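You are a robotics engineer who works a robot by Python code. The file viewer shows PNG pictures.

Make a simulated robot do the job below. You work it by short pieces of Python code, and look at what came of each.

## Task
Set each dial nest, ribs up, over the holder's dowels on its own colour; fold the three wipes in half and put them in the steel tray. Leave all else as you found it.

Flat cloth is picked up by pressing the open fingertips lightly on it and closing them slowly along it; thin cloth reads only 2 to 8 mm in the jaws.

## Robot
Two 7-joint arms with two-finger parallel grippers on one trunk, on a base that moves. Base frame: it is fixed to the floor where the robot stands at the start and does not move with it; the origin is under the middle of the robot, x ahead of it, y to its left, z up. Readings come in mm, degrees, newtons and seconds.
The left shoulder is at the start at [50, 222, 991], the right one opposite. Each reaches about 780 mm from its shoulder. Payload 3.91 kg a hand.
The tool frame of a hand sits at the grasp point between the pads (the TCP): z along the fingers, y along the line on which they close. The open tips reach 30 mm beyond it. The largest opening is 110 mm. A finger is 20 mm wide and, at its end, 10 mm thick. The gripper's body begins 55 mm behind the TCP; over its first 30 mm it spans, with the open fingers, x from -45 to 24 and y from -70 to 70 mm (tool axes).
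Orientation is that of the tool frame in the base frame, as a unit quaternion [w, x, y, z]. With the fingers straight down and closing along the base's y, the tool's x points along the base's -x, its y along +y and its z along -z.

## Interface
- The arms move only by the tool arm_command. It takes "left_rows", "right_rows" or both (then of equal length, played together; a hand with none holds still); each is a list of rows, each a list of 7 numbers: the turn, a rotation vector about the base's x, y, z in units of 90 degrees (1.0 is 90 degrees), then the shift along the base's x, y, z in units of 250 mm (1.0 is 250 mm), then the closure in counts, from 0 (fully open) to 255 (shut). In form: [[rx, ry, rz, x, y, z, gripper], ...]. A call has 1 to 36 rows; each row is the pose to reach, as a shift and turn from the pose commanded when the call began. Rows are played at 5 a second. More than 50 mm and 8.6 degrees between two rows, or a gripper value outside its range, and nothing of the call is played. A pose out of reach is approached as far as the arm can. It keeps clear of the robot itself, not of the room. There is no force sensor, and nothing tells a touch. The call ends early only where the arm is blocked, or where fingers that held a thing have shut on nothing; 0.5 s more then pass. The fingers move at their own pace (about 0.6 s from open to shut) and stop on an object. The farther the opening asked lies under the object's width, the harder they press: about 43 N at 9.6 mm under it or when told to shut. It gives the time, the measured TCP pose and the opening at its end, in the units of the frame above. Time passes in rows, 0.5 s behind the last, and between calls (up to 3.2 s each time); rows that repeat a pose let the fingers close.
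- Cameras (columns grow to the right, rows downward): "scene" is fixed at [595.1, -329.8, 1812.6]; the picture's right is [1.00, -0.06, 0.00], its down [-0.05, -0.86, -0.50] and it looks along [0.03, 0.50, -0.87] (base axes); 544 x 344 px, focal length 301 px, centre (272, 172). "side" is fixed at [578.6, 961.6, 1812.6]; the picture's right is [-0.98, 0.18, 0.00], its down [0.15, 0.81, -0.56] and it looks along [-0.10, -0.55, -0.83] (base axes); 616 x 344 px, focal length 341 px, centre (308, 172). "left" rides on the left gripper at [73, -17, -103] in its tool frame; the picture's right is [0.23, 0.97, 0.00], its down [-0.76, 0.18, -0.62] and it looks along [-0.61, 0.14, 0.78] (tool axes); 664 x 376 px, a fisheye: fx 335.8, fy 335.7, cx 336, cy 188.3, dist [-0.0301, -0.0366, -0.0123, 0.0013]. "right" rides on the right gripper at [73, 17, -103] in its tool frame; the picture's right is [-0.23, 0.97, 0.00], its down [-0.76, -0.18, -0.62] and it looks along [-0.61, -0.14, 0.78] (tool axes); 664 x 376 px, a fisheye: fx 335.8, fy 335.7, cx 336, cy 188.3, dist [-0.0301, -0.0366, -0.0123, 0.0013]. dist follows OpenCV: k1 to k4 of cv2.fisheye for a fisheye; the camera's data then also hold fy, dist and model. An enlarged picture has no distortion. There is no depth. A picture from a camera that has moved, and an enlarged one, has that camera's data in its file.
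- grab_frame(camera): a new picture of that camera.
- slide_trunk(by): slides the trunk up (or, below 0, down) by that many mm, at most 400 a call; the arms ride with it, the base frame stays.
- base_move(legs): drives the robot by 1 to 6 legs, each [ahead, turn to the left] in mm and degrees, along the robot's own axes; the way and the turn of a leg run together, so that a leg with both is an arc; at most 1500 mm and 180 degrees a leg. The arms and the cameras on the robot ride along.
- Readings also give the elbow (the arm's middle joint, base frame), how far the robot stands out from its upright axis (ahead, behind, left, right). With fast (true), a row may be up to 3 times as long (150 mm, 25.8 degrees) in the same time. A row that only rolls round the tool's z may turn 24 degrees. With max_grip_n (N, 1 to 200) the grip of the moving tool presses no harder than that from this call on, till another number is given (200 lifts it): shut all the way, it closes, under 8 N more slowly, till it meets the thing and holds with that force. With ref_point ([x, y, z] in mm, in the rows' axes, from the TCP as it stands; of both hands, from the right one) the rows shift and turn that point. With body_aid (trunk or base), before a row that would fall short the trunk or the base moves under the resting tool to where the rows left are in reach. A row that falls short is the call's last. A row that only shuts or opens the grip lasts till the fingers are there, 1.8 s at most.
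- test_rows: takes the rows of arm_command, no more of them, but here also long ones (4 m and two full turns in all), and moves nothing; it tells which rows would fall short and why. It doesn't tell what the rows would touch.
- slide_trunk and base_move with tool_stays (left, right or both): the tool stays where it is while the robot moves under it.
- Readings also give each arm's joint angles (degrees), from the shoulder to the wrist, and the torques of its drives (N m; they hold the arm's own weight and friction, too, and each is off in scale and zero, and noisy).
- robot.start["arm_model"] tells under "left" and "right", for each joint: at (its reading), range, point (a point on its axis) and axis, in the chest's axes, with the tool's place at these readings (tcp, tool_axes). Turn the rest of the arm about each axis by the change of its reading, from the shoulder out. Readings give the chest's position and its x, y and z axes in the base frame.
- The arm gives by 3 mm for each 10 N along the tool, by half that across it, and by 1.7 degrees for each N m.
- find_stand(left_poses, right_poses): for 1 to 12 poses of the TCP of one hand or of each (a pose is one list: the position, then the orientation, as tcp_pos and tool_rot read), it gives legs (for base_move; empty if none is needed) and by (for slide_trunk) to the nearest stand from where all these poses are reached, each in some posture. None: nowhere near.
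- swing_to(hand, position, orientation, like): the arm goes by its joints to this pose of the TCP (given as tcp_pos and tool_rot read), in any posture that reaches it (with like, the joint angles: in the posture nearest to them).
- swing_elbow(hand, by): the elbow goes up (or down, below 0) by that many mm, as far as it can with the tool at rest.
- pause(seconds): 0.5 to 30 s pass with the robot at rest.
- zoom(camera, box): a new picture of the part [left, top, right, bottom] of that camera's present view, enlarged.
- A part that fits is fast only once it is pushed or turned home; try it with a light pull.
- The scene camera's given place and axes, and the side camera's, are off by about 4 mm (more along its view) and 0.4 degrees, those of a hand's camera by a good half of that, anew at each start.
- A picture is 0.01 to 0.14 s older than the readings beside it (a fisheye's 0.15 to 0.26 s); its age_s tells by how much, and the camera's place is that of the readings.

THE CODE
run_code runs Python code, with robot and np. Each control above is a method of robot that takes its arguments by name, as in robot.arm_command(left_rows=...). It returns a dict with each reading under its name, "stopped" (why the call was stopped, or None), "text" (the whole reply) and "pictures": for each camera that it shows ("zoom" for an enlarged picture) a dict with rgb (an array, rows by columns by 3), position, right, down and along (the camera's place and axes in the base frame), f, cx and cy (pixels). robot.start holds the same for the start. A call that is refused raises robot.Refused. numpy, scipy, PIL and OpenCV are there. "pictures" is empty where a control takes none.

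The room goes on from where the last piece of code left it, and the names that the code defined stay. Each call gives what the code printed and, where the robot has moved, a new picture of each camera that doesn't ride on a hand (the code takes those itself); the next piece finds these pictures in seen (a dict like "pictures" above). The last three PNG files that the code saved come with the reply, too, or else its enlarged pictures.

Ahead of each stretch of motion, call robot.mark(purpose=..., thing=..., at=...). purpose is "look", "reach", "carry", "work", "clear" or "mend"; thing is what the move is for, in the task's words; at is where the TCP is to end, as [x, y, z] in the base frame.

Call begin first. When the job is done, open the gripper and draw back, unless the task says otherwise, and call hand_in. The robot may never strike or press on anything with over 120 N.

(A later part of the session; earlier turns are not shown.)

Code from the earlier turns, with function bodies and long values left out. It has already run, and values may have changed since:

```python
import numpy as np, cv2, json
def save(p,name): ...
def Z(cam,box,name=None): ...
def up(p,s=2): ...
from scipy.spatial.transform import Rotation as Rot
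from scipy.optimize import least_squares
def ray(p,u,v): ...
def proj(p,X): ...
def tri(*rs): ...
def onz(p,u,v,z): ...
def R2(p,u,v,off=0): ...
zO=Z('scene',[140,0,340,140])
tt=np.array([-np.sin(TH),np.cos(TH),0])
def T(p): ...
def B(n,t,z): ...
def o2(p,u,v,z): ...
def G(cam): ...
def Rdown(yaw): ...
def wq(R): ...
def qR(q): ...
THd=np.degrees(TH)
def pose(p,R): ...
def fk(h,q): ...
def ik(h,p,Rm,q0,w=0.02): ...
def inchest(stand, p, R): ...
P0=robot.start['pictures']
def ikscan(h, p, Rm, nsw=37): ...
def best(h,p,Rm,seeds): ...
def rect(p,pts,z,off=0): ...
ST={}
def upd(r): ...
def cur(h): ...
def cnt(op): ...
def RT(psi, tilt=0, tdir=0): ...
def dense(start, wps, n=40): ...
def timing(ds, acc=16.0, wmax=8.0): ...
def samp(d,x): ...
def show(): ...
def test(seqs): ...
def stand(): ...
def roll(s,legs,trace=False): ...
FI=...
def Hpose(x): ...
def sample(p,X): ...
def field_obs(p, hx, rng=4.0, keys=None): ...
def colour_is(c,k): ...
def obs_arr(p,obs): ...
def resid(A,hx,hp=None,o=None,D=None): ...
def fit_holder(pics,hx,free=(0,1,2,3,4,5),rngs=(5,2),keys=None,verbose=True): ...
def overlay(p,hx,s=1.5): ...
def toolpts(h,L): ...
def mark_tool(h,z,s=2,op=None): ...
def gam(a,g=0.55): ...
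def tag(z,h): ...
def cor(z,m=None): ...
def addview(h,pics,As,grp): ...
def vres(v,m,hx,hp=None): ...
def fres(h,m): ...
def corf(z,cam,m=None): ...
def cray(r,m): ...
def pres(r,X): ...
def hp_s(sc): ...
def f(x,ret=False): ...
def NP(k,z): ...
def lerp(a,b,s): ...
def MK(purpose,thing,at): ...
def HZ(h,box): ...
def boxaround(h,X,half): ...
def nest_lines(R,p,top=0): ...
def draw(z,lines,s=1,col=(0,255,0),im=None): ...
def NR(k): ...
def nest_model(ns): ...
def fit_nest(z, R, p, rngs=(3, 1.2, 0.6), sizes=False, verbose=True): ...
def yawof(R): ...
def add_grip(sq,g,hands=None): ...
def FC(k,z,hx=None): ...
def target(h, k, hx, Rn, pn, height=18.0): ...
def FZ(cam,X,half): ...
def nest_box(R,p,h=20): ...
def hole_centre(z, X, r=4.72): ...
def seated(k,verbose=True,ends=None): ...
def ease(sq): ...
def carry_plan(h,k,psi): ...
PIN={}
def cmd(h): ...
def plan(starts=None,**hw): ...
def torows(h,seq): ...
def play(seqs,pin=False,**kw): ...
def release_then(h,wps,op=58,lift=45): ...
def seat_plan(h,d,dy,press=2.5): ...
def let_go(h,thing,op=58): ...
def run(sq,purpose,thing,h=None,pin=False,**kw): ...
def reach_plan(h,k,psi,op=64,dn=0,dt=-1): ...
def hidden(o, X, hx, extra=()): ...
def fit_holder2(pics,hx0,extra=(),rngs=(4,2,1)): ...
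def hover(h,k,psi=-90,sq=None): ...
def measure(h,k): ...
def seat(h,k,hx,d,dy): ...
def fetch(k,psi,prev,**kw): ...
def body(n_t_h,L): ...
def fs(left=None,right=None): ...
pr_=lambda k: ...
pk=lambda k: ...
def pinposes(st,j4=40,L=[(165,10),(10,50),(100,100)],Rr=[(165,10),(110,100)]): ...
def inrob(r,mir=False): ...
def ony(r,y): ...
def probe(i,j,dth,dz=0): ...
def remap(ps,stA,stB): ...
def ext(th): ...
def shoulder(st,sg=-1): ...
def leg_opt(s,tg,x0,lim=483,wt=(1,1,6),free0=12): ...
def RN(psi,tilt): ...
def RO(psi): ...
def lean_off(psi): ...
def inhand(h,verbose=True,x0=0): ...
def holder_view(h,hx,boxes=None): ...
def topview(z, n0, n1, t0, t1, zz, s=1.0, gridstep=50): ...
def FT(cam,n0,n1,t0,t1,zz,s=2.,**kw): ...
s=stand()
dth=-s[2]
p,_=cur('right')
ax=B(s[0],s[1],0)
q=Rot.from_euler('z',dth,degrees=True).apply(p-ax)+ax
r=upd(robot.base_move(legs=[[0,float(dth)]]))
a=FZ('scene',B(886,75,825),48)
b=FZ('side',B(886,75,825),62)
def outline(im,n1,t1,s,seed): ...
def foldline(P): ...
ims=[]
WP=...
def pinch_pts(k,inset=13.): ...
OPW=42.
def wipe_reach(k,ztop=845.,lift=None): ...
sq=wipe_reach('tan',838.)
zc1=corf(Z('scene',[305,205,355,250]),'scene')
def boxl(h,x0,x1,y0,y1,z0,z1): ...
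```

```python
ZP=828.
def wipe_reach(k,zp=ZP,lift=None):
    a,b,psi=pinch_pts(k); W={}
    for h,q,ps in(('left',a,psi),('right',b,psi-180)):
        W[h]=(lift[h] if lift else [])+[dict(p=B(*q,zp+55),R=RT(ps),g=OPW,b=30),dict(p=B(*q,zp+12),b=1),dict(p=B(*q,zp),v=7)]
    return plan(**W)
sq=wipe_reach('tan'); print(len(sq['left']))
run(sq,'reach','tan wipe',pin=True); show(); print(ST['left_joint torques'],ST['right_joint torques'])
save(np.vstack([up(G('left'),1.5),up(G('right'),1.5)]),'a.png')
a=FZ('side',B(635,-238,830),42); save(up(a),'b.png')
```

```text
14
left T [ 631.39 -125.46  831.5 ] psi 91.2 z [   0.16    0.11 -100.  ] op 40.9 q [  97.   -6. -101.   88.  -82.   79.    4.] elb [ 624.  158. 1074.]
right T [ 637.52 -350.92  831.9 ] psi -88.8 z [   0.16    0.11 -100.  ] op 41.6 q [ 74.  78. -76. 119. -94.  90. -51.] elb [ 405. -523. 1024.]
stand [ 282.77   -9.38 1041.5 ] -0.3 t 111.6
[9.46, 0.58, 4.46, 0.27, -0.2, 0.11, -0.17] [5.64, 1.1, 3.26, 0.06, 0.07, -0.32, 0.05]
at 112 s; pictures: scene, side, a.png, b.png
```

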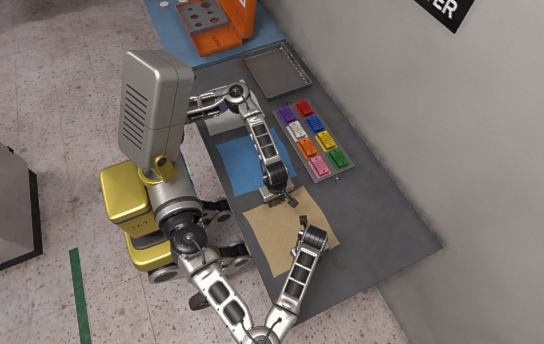

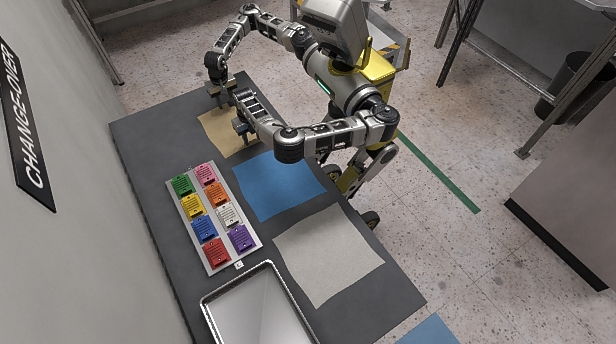

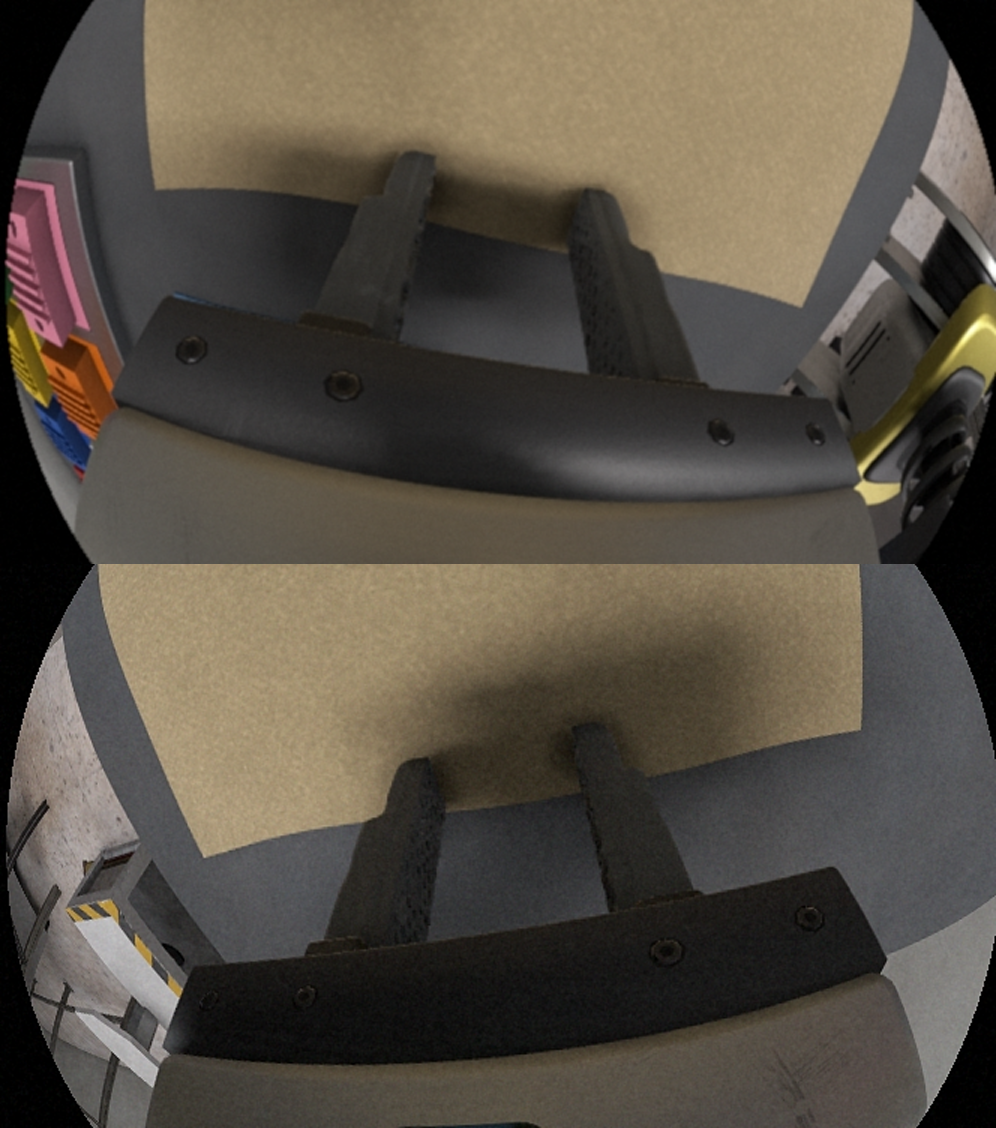

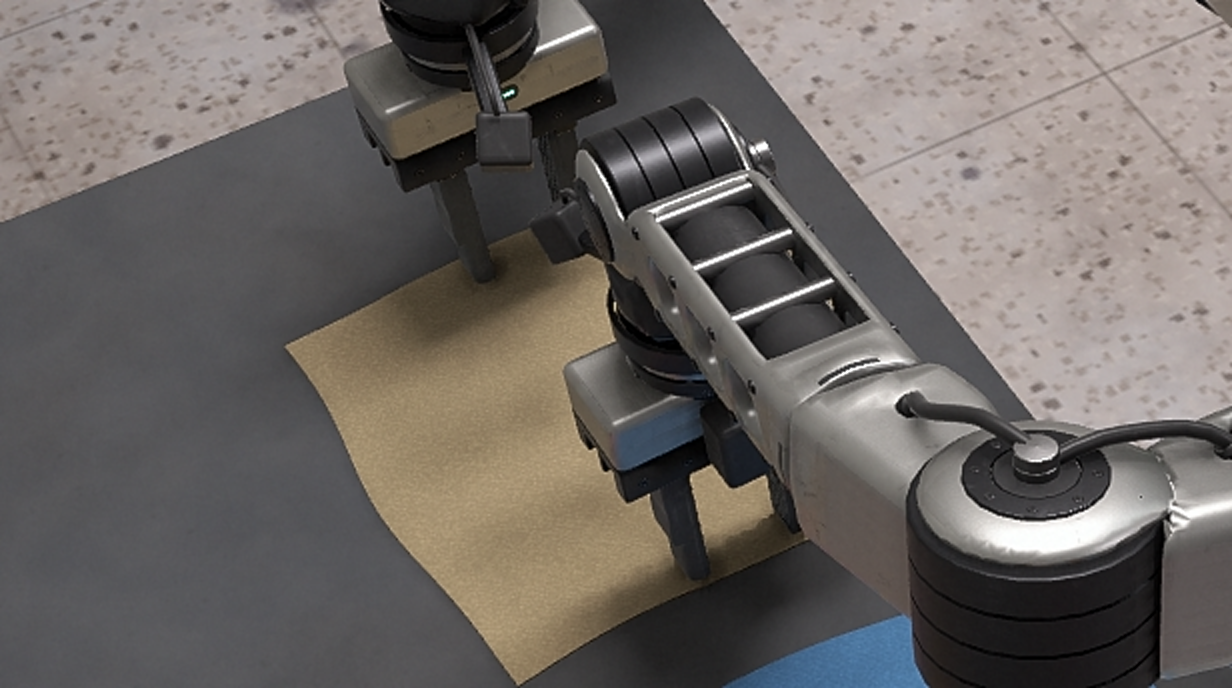

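```python
def pinch_plan(dz=1.):
    out={}
    for h in('left','right'):
        p,R=cmd(h); out[h]=[(p+[0,0,dz],R,g) for g in(37,32,27,22,17,13,0)]
    return out
MK('work','tan wipe',cmd('left')[0]); r=play(pinch_plan(),pin=True); show()
def pinch_pics():
    a=HZ('left',[250,40,430,220]); b=HZ('right',[240,40,420,220]); save(gam(np.hstack([a['rgb'],b['rgb']]),0.75),'a.png')
pinch_pics()
a=FZ('side',B(635,-238,830),42); b=FZ('scene',B(635,-238,810),50); im=np.zeros((1376,1232,3),np.uint8); im[:688]=up(a); im[688:,:1088]=up(b); save(im,'b.png')
```

```text
left T [ 632.51 -125.9   831.7 ] psi 91.2 z [   0.18   -0.61 -100.  ] op 2.2 q [  97.   -5. -101.   88.  -82.   79.    4.] elb [ 625.  159. 1074.]
right T [ 637.44 -350.57  832.  ] psi -88.5 z [   0.11   -0.16 -100.  ] op 2.2 q [ 74.  78. -76. 119. -94.  90. -51.] elb [ 406. -522. 1023.]
stand [ 282.86   -9.42 1041.3 ] -0.3 t 114.4
at 114 s; pictures: scene, side, a.png, b.png
```

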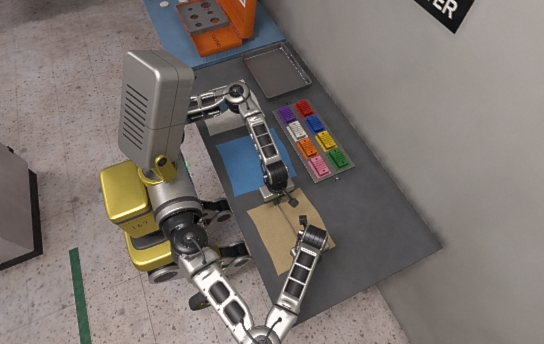

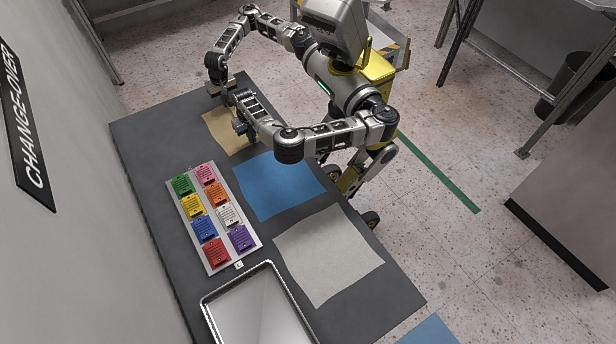

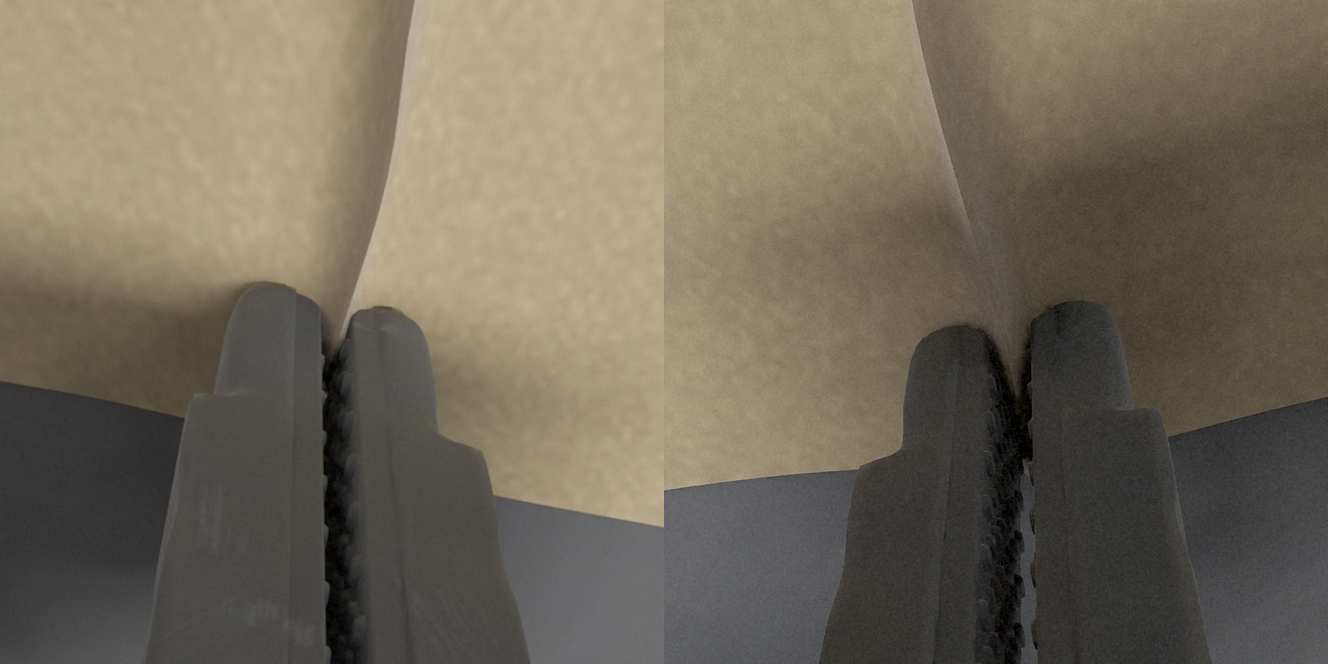

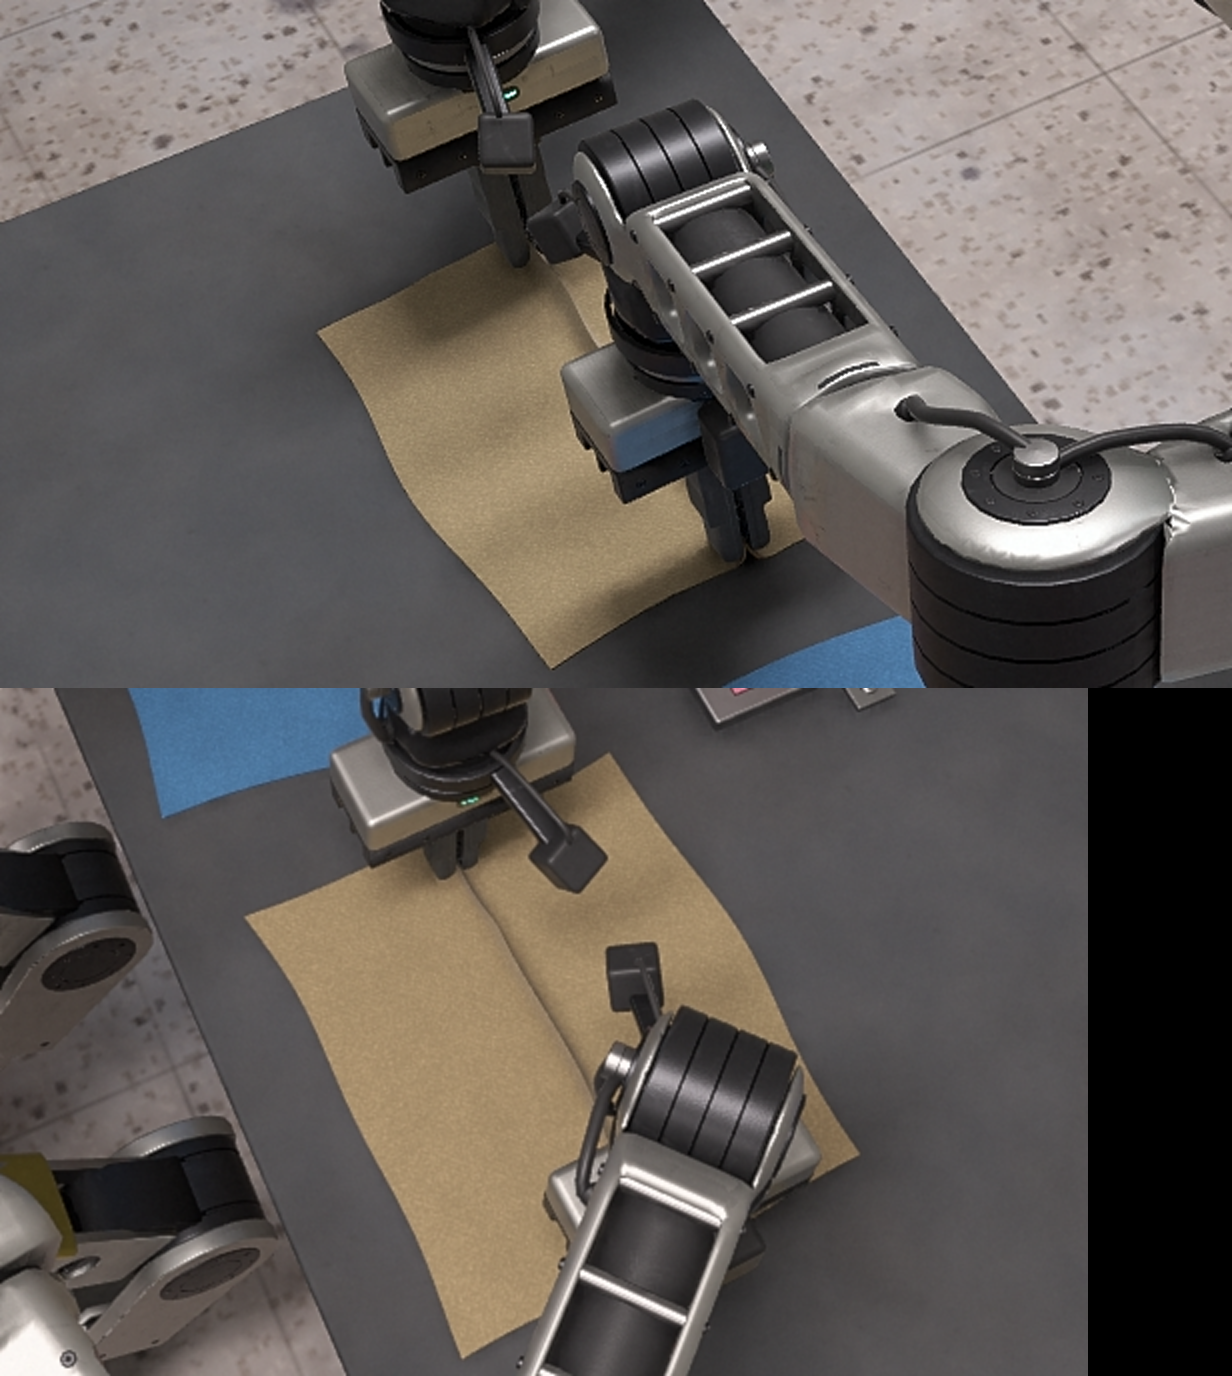

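```python
W={}
for h in('left','right'):
    p,R=cmd(h); W[h]=[dict(p=p+[0,0,30],v=12,b=1),dict(p=p+[0,0,140],v=26,b=1),dict(p=np.r_[p[:2],1005],v=26)]
sq=plan(**W); print(len(sq['left']))
run(sq,'work','tan wipe',pin=True); show()
def both_views(X,ha=45,hb=55,name='b.png'):
    a=FZ('side',X,ha); b=FZ('scene',X,hb); im=np.zeros((1376,1232,3),np.uint8); im[:688]=up(a); im[688:,:1088]=up(b); save(im,name); return a,b
both_views(B(635,-238,900))
save(np.vstack([up(G('left'),1.5),up(G('right'),1.5)]),'a.png')
```

```text
10
left T [ 632.16 -125.43 1005.1 ] psi 91.2 z [  -0.28    0.05 -100.  ] op 2.2 q [113.  -5. -86.  80. -68.  96.  -1.] elb [ 603.  160. 1158.]
right T [ 637.83 -350.93 1004.7 ] psi -88.5 z [  -0.33   -0.23 -100.  ] op 2.2 q [100.  71. -71. 111. -76. 115. -49.] elb [ 435. -512. 1068.]
stand [ 282.86   -9.42 1041.9 ] -0.3 t 116.9
at 117 s; pictures: scene, side, b.png, a.png
```

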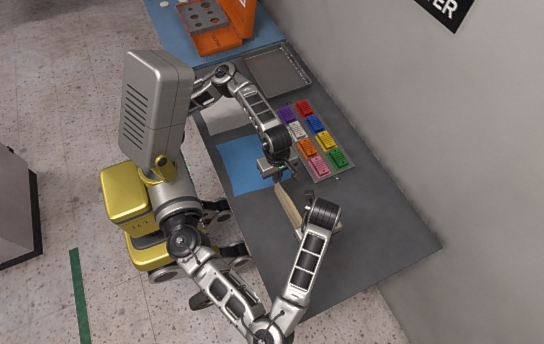

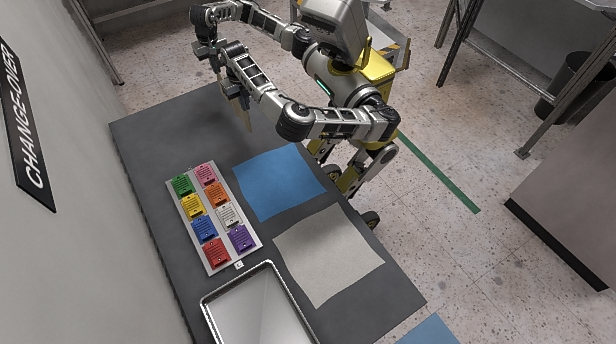

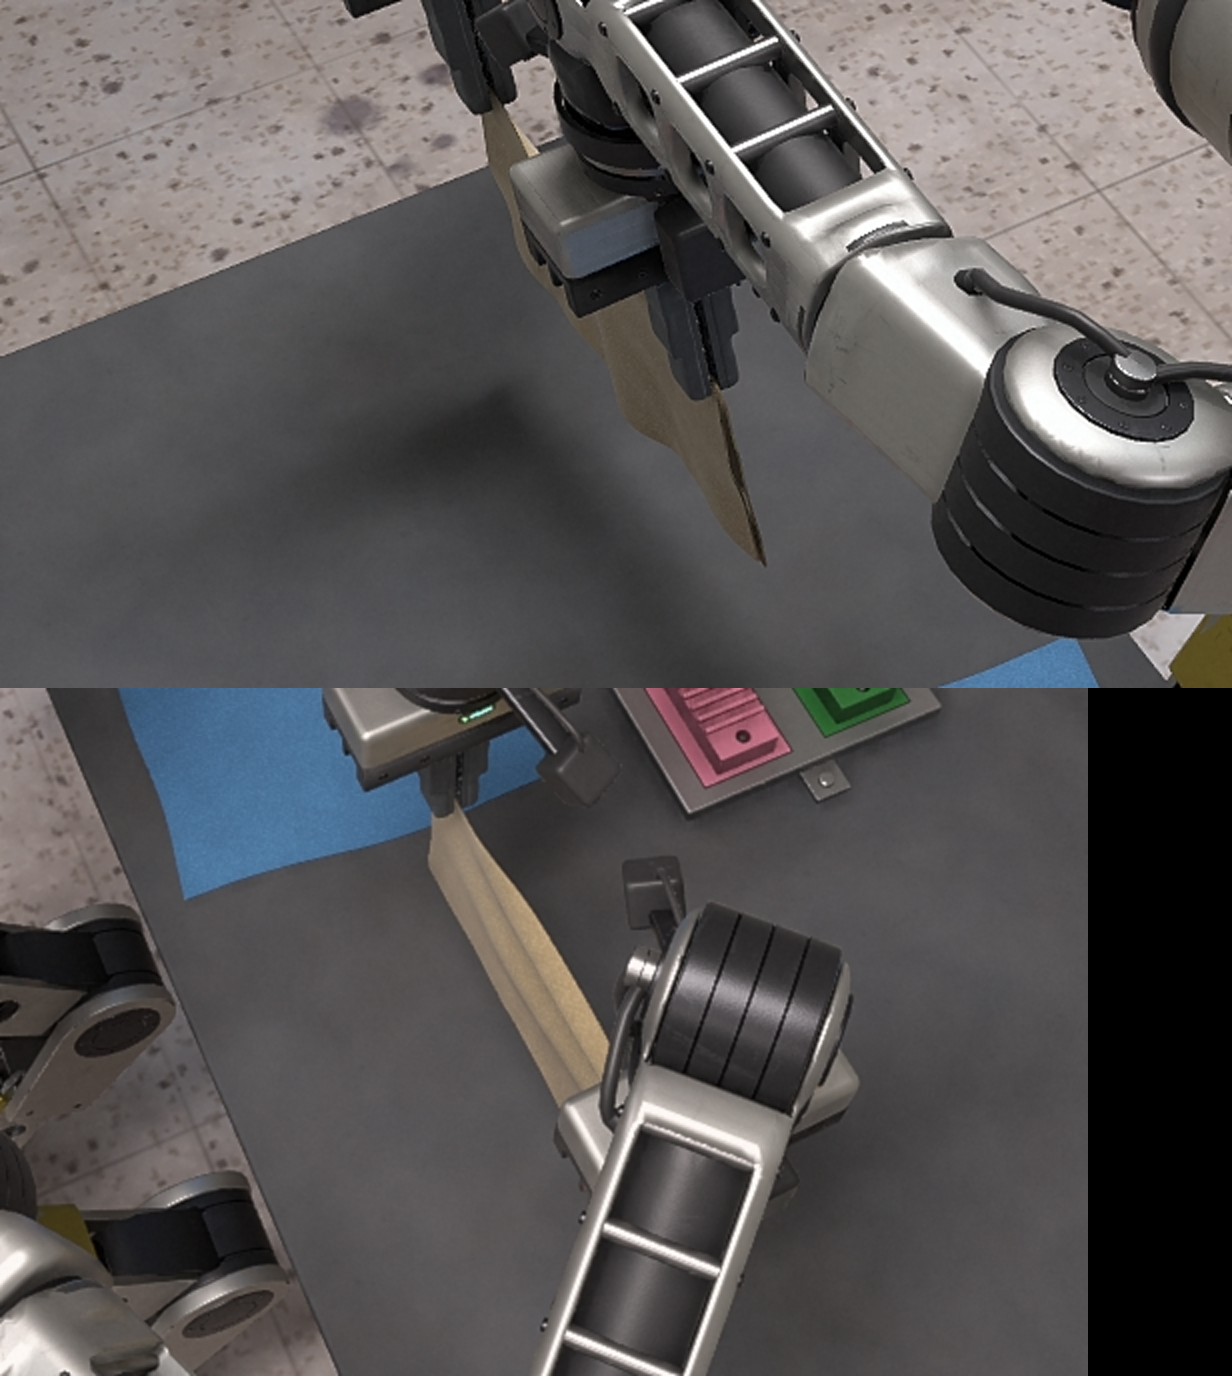

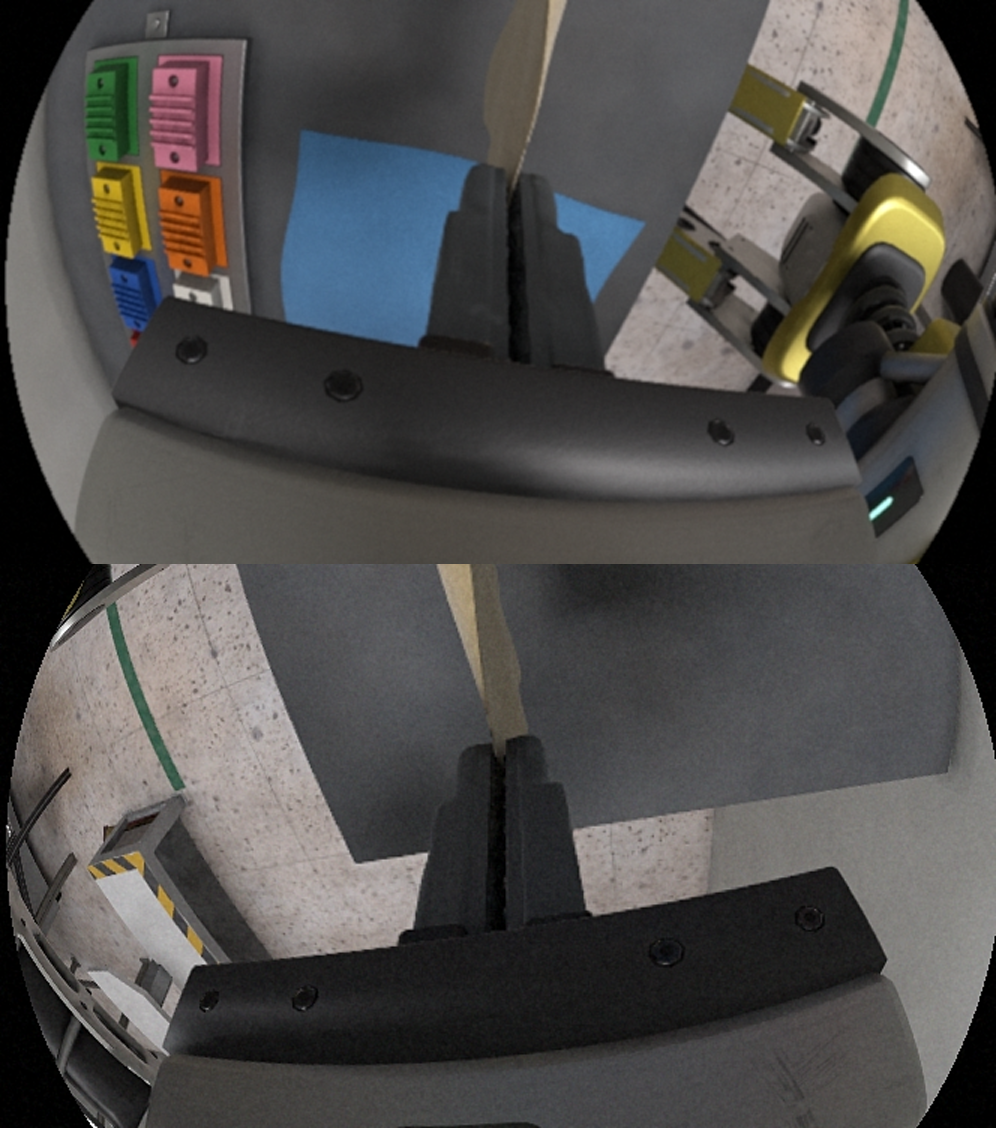

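```python
a=FZ('side',B(635,-238,900),45)
for t in(-105,-112,-120):
    o,d=R2(a,765,567); X=o+d*((t-o@tt)/(d@tt)); print('corner',T(X))
def tipT(n,t,z,psi,tilt):
    R=RT(psi,tilt,0); return B(n,t,z)-R.apply([0,0,30]),R
Rtab=Rot.from_euler('z',-THd,degrees=True)
sl=[[110,30,-95,90,-80,95,-20]]; sr=[[110,50,-95,90,-80,95,-40]]
for st in[(345,350,5,1041),(345,380,5,1041),(355,380,0,1041)]:
    print(st)
    for nm,(n,z,tl) in dict(high=(1000,960,30),low=(880,810,30)).items():
        o=''
        for h,t,ps,sd in(('left',594,90,sl),('right',368,-90,sr)):
            p,R=tipT(n,t,z,ps,tl); q,e,el=best(h,*inchest(st,T(p),Rtab*R),sd); o+=' %s e%.0f z%.0f'%(q.round(0),e,el[2]+st[3])
        print('  ',nm,o)
    for k in('blue','grey'):
        a_,b_,psi=pinch_pts(k)
        for z in(830,990):
            o=''
            for h,q_,ps,sd in(('left',a_,psi,sl),('right',b_,psi-180,sr)):
                q,e,el=best(h,*inchest(st,[*q_,z],Rdown(ps)),sd); o+=' %s e%.0f z%.0f'%(q.round(0),e,el[2]+st[3])
            print('  ',k,z,o)
print('blue table',[T(tri(R2(corf(zO,'scene'),224,358),ray(corf(P0['side'],'side'),436,313))[0])])
```

```text
corner [ 629.66 -105.    867.13]
corner [ 627.33 -112.    858.68]
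corner [ 624.67 -120.    849.03]
(345, 350, 5, 1041)
   high  [105.  27. -97.  60. -93.  71. -60.] e0 z1112 [107.   5. -99.  53. -96.  76. -35.] e0 z1124
   low  [  95.   47. -105.  103. -115.   61.  -31.] e0 z1056 [  93.   17. -101.   94. -119.   77.   -2.] e0 z1051
   blue 830  [ 85. -20. -90.  82. -95.  90.   3.] e5 z1017 [ 100.  108. -102.  131.  -94.   89.  -58.] e0 z1025
   blue 990  [121. -20. -90.  74. -59.  87.  -4.] e3 z1181 [ 76. 102. -48. 124. -70. 112. -55.] e0 z1066
   grey 830  [  97.   41. -102.  133.  -91.   81.   -3.] e0 z1065 [  95.   39. -100.  135.  -92.   82.   10.] e0 z1059
   grey 990  [116.  41. -87. 125. -62.  95.  -9.] e0 z1146 [121.  39. -91. 127. -59.  90.   3.] e0 z1168
(345, 380, 5, 1041)
   high  [106.  23. -97.  60. -93.  71. -56.] e0 z1114 [107.  11. -99.  59. -97.  76. -35.] e0 z1124
   low  [  95.   43. -104.  103. -116.   63.  -26.] e0 z1057 [  92.   23. -101.   98. -120.   77.   -3.] e0 z1050
   blue 830  [ 85. -20. -90.  81. -95.  88.   3.] e31 z1016 [  99.  111. -102.  127.  -94.   90.  -65.] e0 z1023
   blue 990  [121. -20. -90.  75. -59.  85.  -4.] e28 z1182 [ 78. 105. -51. 120. -73. 112. -63.] e0 z1067
   grey 830  [  96.   34. -101.  130.  -91.   81.    1.] e0 z1065 [  96.   46. -101.  138.  -93.   82.    6.] e0 z1059
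   grey 990  [116.  35. -87. 123. -62.  93.  -5.] e0 z1154 [122.  46. -91. 130. -59.  92.  -1.] e0 z1157
(355, 380, 0, 1041)
   high  [107.  34. -98.  72. -96.  73. -51.] e0 z1114 [107.   3. -98.  54. -96.  75. -38.] e0 z1124
   low  [  96.   52. -105.  110. -118.   65.  -23.] e0 z1056 [  92.   16. -100.   96. -119.   76.   -5.] e0 z1050
   blue 830  [ 85. -20. -90.  81. -95.  90.   7.] e9 z1017 [ 100.  103. -103.  126.  -94.   89.  -64.] e0 z1028
   blue 990  [120. -20. -90.  73. -60.  88.  -0.] e7 z1179 [ 67.  98. -40. 119. -73. 112. -61.] e0 z1067
   grey 830  [  97.   40. -102.  137.  -92.   81.    7.] e0 z1065 [  95.   40. -100.  136.  -92.   82.    5.] e0 z1060
   grey 990  [118.  41. -87. 129. -60.  93.   0.] e0 z1154 [121.  40. -90. 128. -59.  91.  -2.] e0 z1164
blue table [array([478.13, 697.03, 794.73])]
at 117 s; pictures: 415_zoom.png
```

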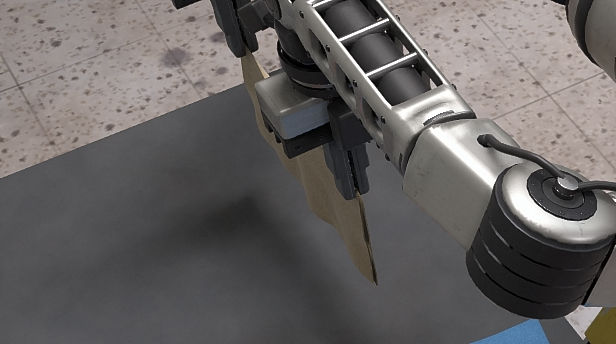

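```python
tg=np.array([355,335,0.])
def drive_opt(x0):
    def f(x):
        L=np.reshape(x,(-1,2)); tr=roll(stand(),L,True); v=tr[:,0]+ext(np.minimum(abs(tr[:,2]),180-abs(tr[:,2])))-482
        return np.r_[(tr[-1]-tg)*[1,0.5,4],3*np.maximum(v,0),0.004*L[:,0],0.02*L[:,1],L[0,0]]
    r=least_squares(f,x0); L=np.reshape(r.x,(-1,2)).round(1); tr=roll(stand(),L,True)
    print(L.tolist(),tr[-1],'min n',tr[:,0].min(),'max',(tr[:,0]+ext(tr[:,2])).max()); return L.tolist(),tr
for x0 in([0,110,250,-40,170,-70],[0,100,280,-20,40,-45,70,-35]):
    legs,tr=drive_opt(x0)
```

```text
[[-0.4, 98.5], [229.2, -0.8], [177.1, -97.4]] [354.96 334.97  -0.02] min n 250.74448518663868 max 482.0863158793432
[[-0.4, 83.9], [291.1, 15.2], [33.3, -58.7], [73.1, -40.1]] [355.09 334.89  -0.02] min n 276.23328935247184 max 482.0539757408078
at 117 s; pictures: none, as the robot has not moved
```

```python
legs=[[-25,96],[244,0],[180,-96]]; tr=roll(stand(),legs,True); print(tr[-1],(tr[:,0]+ext(tr[:,2])).max())
s0=stand(); q=cur('left')[0]+B(*(tr[-1][:2]-s0[:2]),0)
MK('carry','tan wipe',q); r=upd(robot.base_move(legs=legs)); PIN.clear(); print(r['stopped']); show()
c=(cur('left')[0]+cur('right')[0])/2; both_views(c-[0,0,90],55,55)
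```

```text
[351.29 335.05  -0.32] 476.2425247755496
stopped in leg 3: the robot was blocked (the scanner: something stands in the base's way); the commanded pose is now the measured one
left T [ 708.51  192.52 1004.9 ] psi 88.4 z [  -0.11    0.17 -100.  ] op 2.2 q [113.  -6. -86.  80. -68.  96.  -1.] elb [ 695.  478. 1158.]
right T [ 701.32  -32.63 1004.8 ] psi -92.1 z [   0.    0. -100.] op 2.2 q [100.  72. -71. 111. -76. 115. -48.] elb [ 490. -183. 1068.]
stand [ 359.86  328.71 1041.9 ] -3.7 t 131.3
at 131 s; pictures: scene, side, b.png
```

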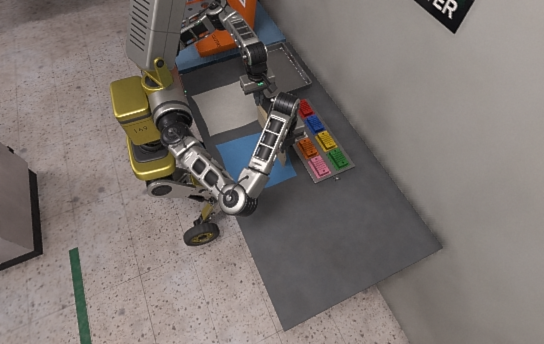

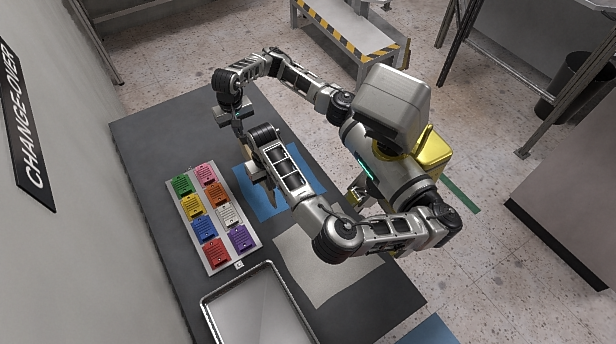

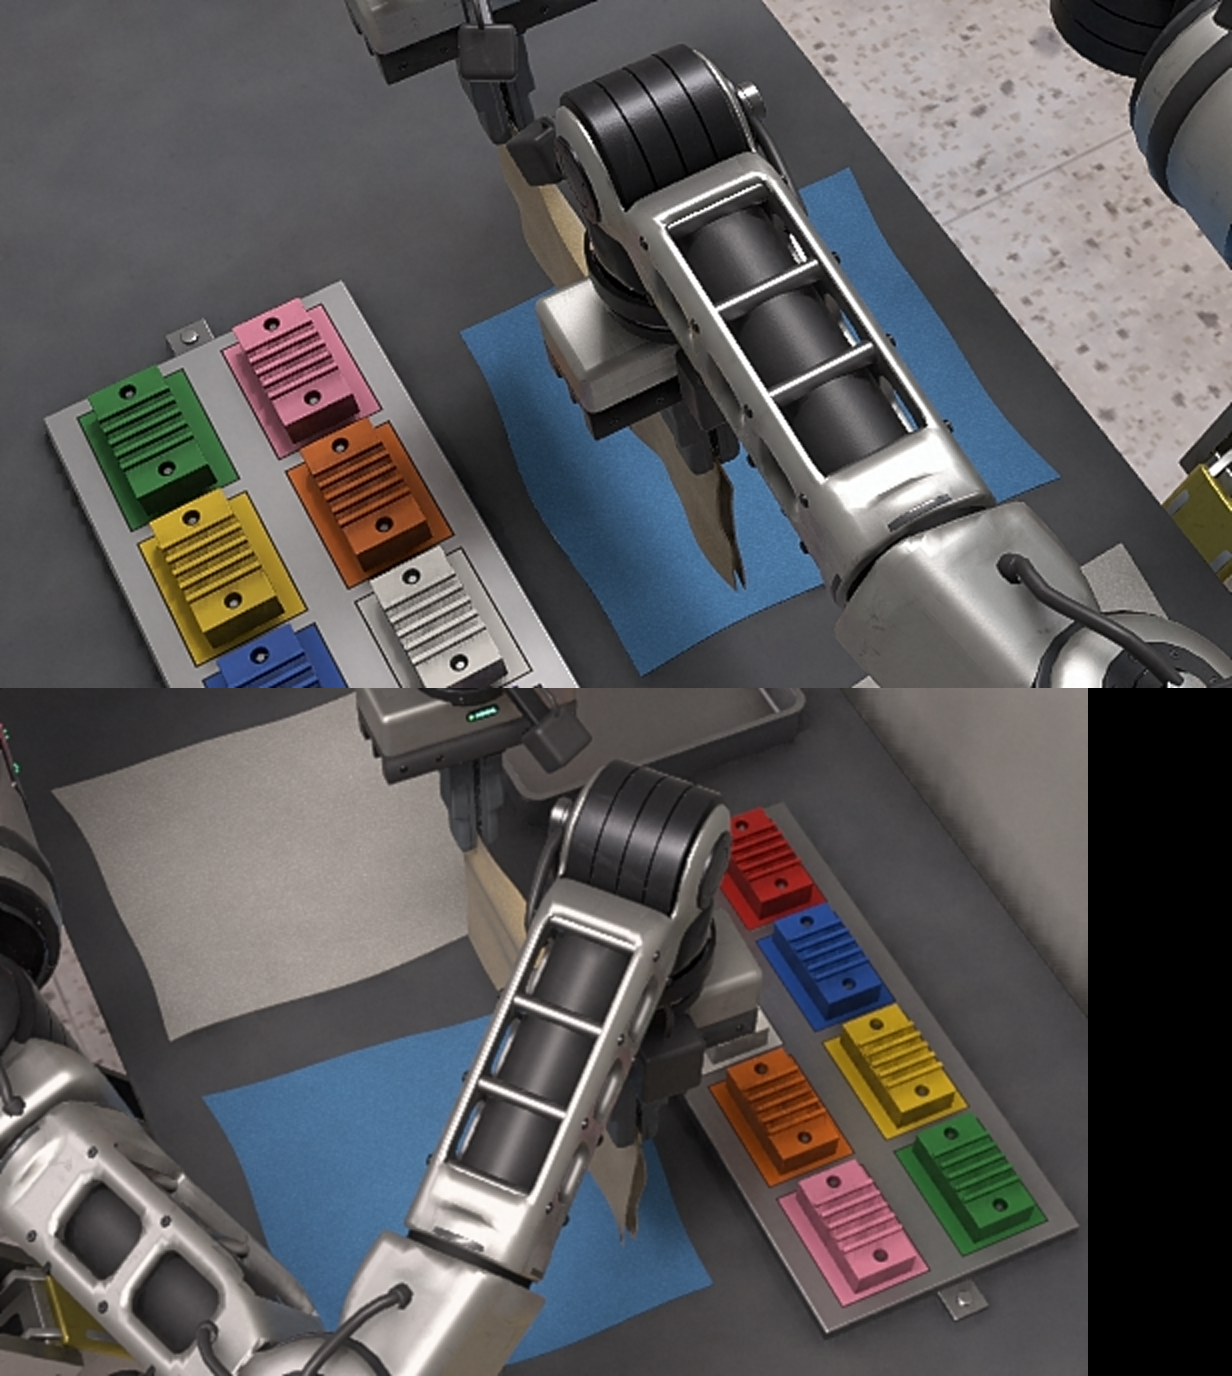

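```python
z=G('left'); p,R=cur('left')
for u,v in((215/2,398/2),(1105/2,530/2)):
    o,d=ray(cor(tag(z,'left')),u,v); o=R.inv().apply(o-p); d=R.inv().apply(d); print('rail corner',o+d*(-55-o[2])/d[2])
TC=481.
def pair_path(pts,sep,acc=None):
    # pts: (n,t centre,z of the tips,tilt,extra dict); both hands as one rigid pair
    W={'left':[],'right':[]}
    for n,t,z,tl,ex in pts:
        for h,sg in(('left',1),('right',-1)):
            p,R=tipT(n,t+sg*sep/2,z,90*sg,tl); W[h].append(dict(p=p,R=R,**ex))
    return plan(**W)
def tips(h): return toolpts(h,[0,0,30])
SEP=np.linalg.norm(tips('left')-tips('right')); print(SEP)
sq=pair_path([(850,TC-110,978,22,dict(v=40,b=70)),(975,TC,968,35,dict(v=30,b=15)),(998,TC,945,35,dict(v=12))],SEP)
print(len(sq['left']),[round(np.linalg.norm(a[0]-b[0]),1) for a,b in zip(sq['left'],sq['right'])])
test(sq)
```

```text
rail corner [ 21.64 -54.29 -55.  ]
rail corner [ 22.8   53.99 -55.  ]
225.32043240681065
18 [np.float64(225.3), np.float64(225.3), np.float64(225.3), np.float64(225.3), np.float64(225.3), np.float64(225.3), np.float64(225.3), np.float64(225.3), np.float64(225.2), np.float64(225.2), np.float64(225.3), np.float64(225.3), np.float64(225.3), np.float64(225.3), np.float64(225.3), np.float64(225.3), np.float64(225.3), np.float64(225.3)]
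every row is in reach
at 135 s; pictures: scene, side
```

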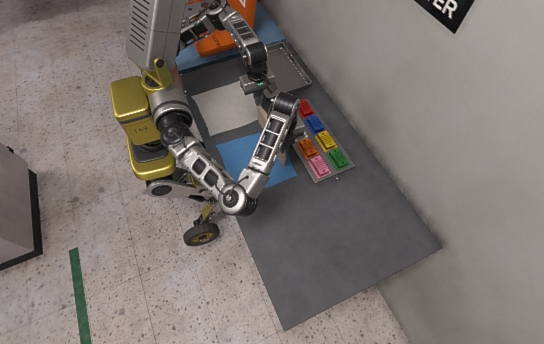

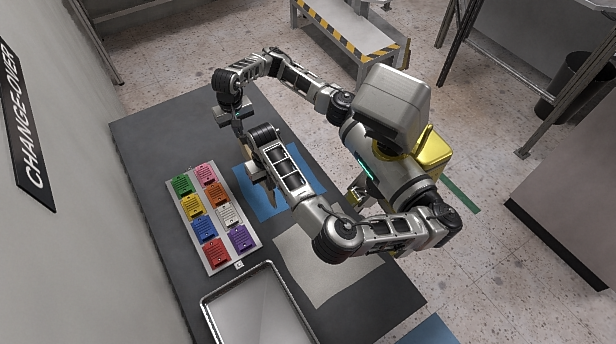

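```python
zo=corf(zO,'scene')
for z in(800,830,860): print(z,'table corner',T(o2(zo,224,358,z)).round(0),'box foot',T(o2(zo,356,281,z)).round(0),T(o2(zo,555,222,z)).round(0),'lid foot',T(o2(zo,604,186,z+40)).round(0))
st=[*stand(),1041]
for i in(8,12,17):
    p,R,_=sq['left'][i]; q,e,el=best('left',*inchest(st,T(p),Rtab*R),sl); print(T(p),q.round(0),'elbow',Rot.from_euler('z',st[2],degrees=True).apply(el)+[st[0],st[1],st[3]])
```

```text
800 table corner [479. 689. 800.] box foot [631. 741. 800.] [846. 740. 800.] lid foot [896. 720. 840.]
830 table corner [478. 653. 830.] box foot [625. 703. 830.] [834. 702. 830.] lid foot [882. 682. 870.]
860 table corner [477. 617. 860.] box foot [619. 665. 860.] [822. 665. 860.] lid foot [867. 643. 900.]
[ 838.24  470.57 1004.74] [114.  44. -93. 107. -89.  90. -24.] elbow [ 644.37  726.13 1133.16]
[919.8  558.55 996.8 ] [111.  53. -96.  98. -99.  79. -41.] elbow [ 621.58  759.87 1110.25]
[980.79 593.66 969.57] [ 107.   51.  -99.   85. -102.   68.  -49.] elbow [ 632.84  753.   1096.69]
at 135 s; pictures: none, as the robot has not moved
```

```python
run(sq,'carry','tan wipe',pin=True); show(); print(T(tips('left')),T(tips('right')))
both_views(B(930,481,870),50,42)
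save(np.vstack([up(G('left'),1.5),up(G('right'),1.5)]),'a.png')
```

```text
left T [981.   592.98 969.7 ] psi 89.8 z [ 57.21   0.22 -82.02] op 2.2 q [ 103.   52.  -94.   86. -104.   70.  -50.] elb [ 636.  753. 1086.]
right T [981.28 367.68 969.7 ] psi -90.1 z [ 57.28   0.15 -81.97] op 2.2 q [ 100.   -9.  -88.   49. -111.   76.  -34.] elb [ 690.  146. 1091.]
stand [ 359.86  328.71 1041.7 ] -3.7 t 142.1
[998.17 593.05 945.09] [998.46 367.72 945.11]
at 143 s; pictures: scene, side, b.png, a.png
```

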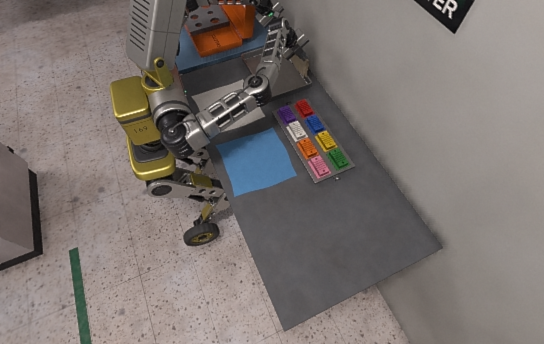

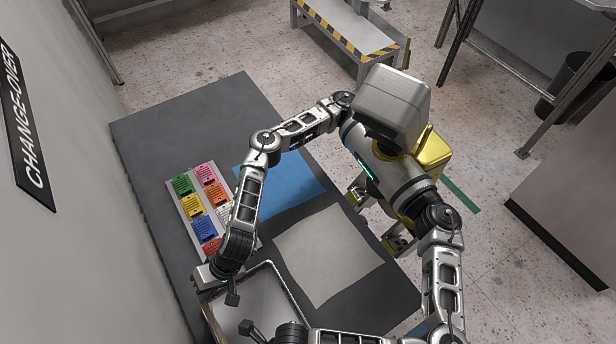

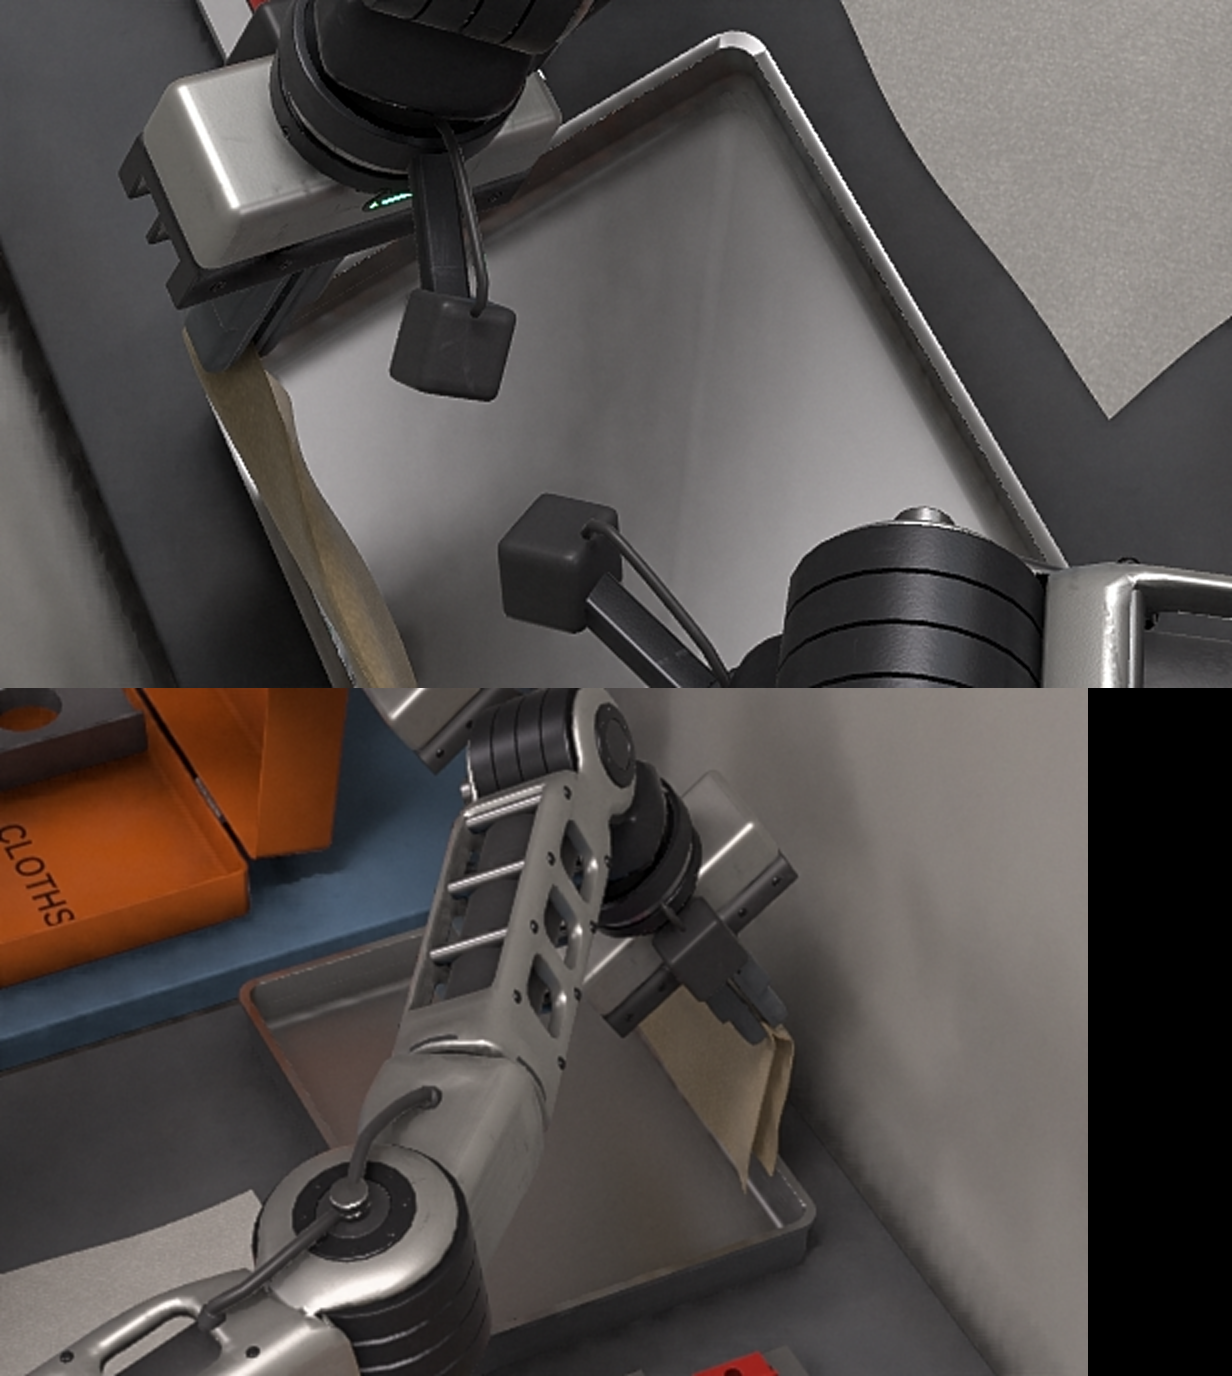

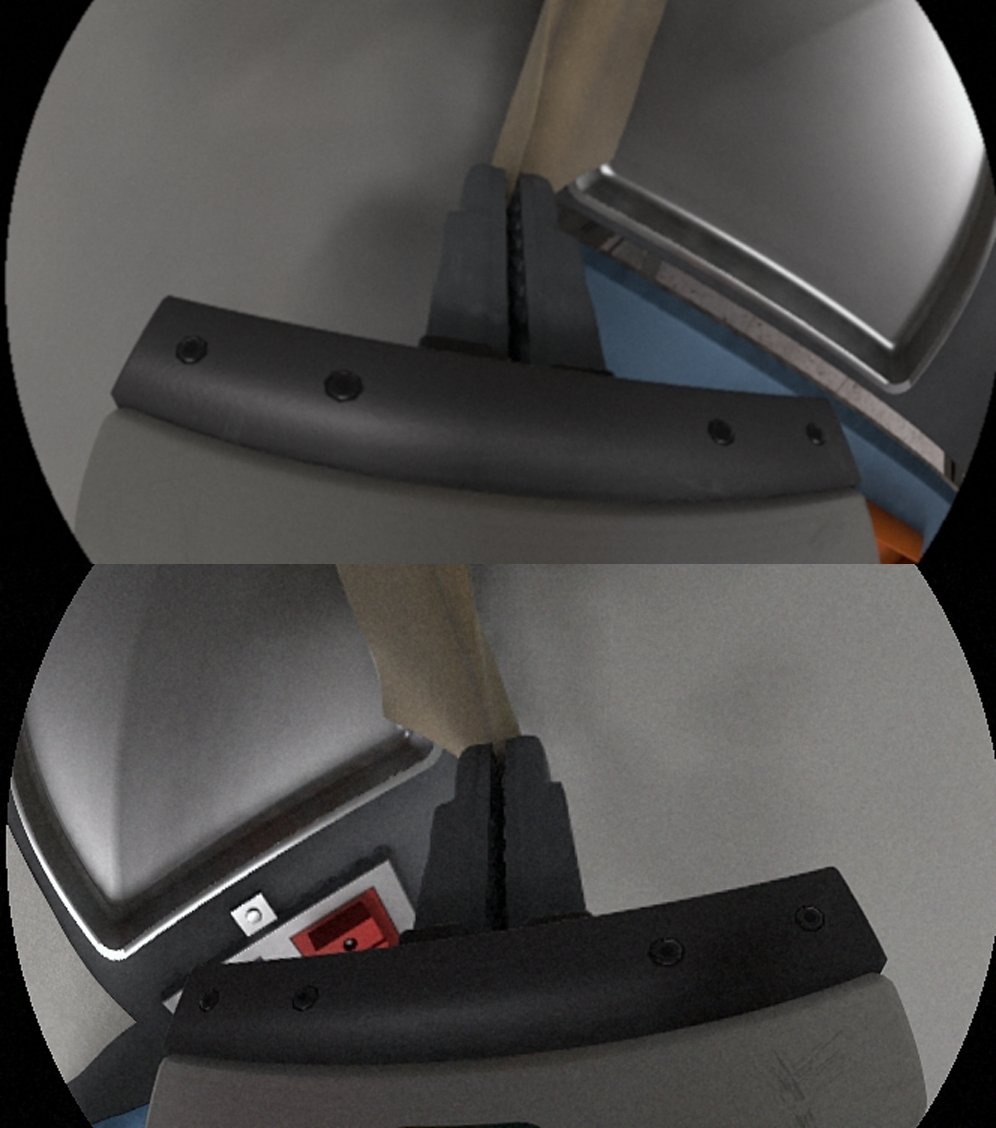

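```python
b=FZ('scene',B(930,481,870),42); zr=cor(tag(G('right'),'right')); zl=cor(tag(G('left'),'left'))
X,e=tri(R2(b,747,1193,688),ray(zr,385/1.5,(716-564)/1.5)); print('near corner',T(X),e)
o,d=R2(b,773,1176,688); print('far corner',[T(o+d*((t-o@tt)/(d@tt))) for t in(352,358,364)])
# floor: the glint in the far corner, seen by both hands' and fixed cameras
print('floor corner',T(tri(ray(zl,606/1.5,169/1.5),R2(zo,748,237))[0]))
a1=HZ('right',[200,0,360,160]); a2=HZ('left',[300,0,460,160]); save(gam(np.hstack([a1['rgb'],a2['rgb']]),0.7),'a.png')
```

```text
near corner [998.79 360.7  832.83] [2.768426852620887, 2.768426852620856]
far corner [array([1005.86,  352.  ,  848.24]), array([1009.76,  358.  ,  841.68]), array([1013.67,  364.  ,  835.12])]
floor corner [1014.37  627.99  805.33]
at 143 s; pictures: a.png
```

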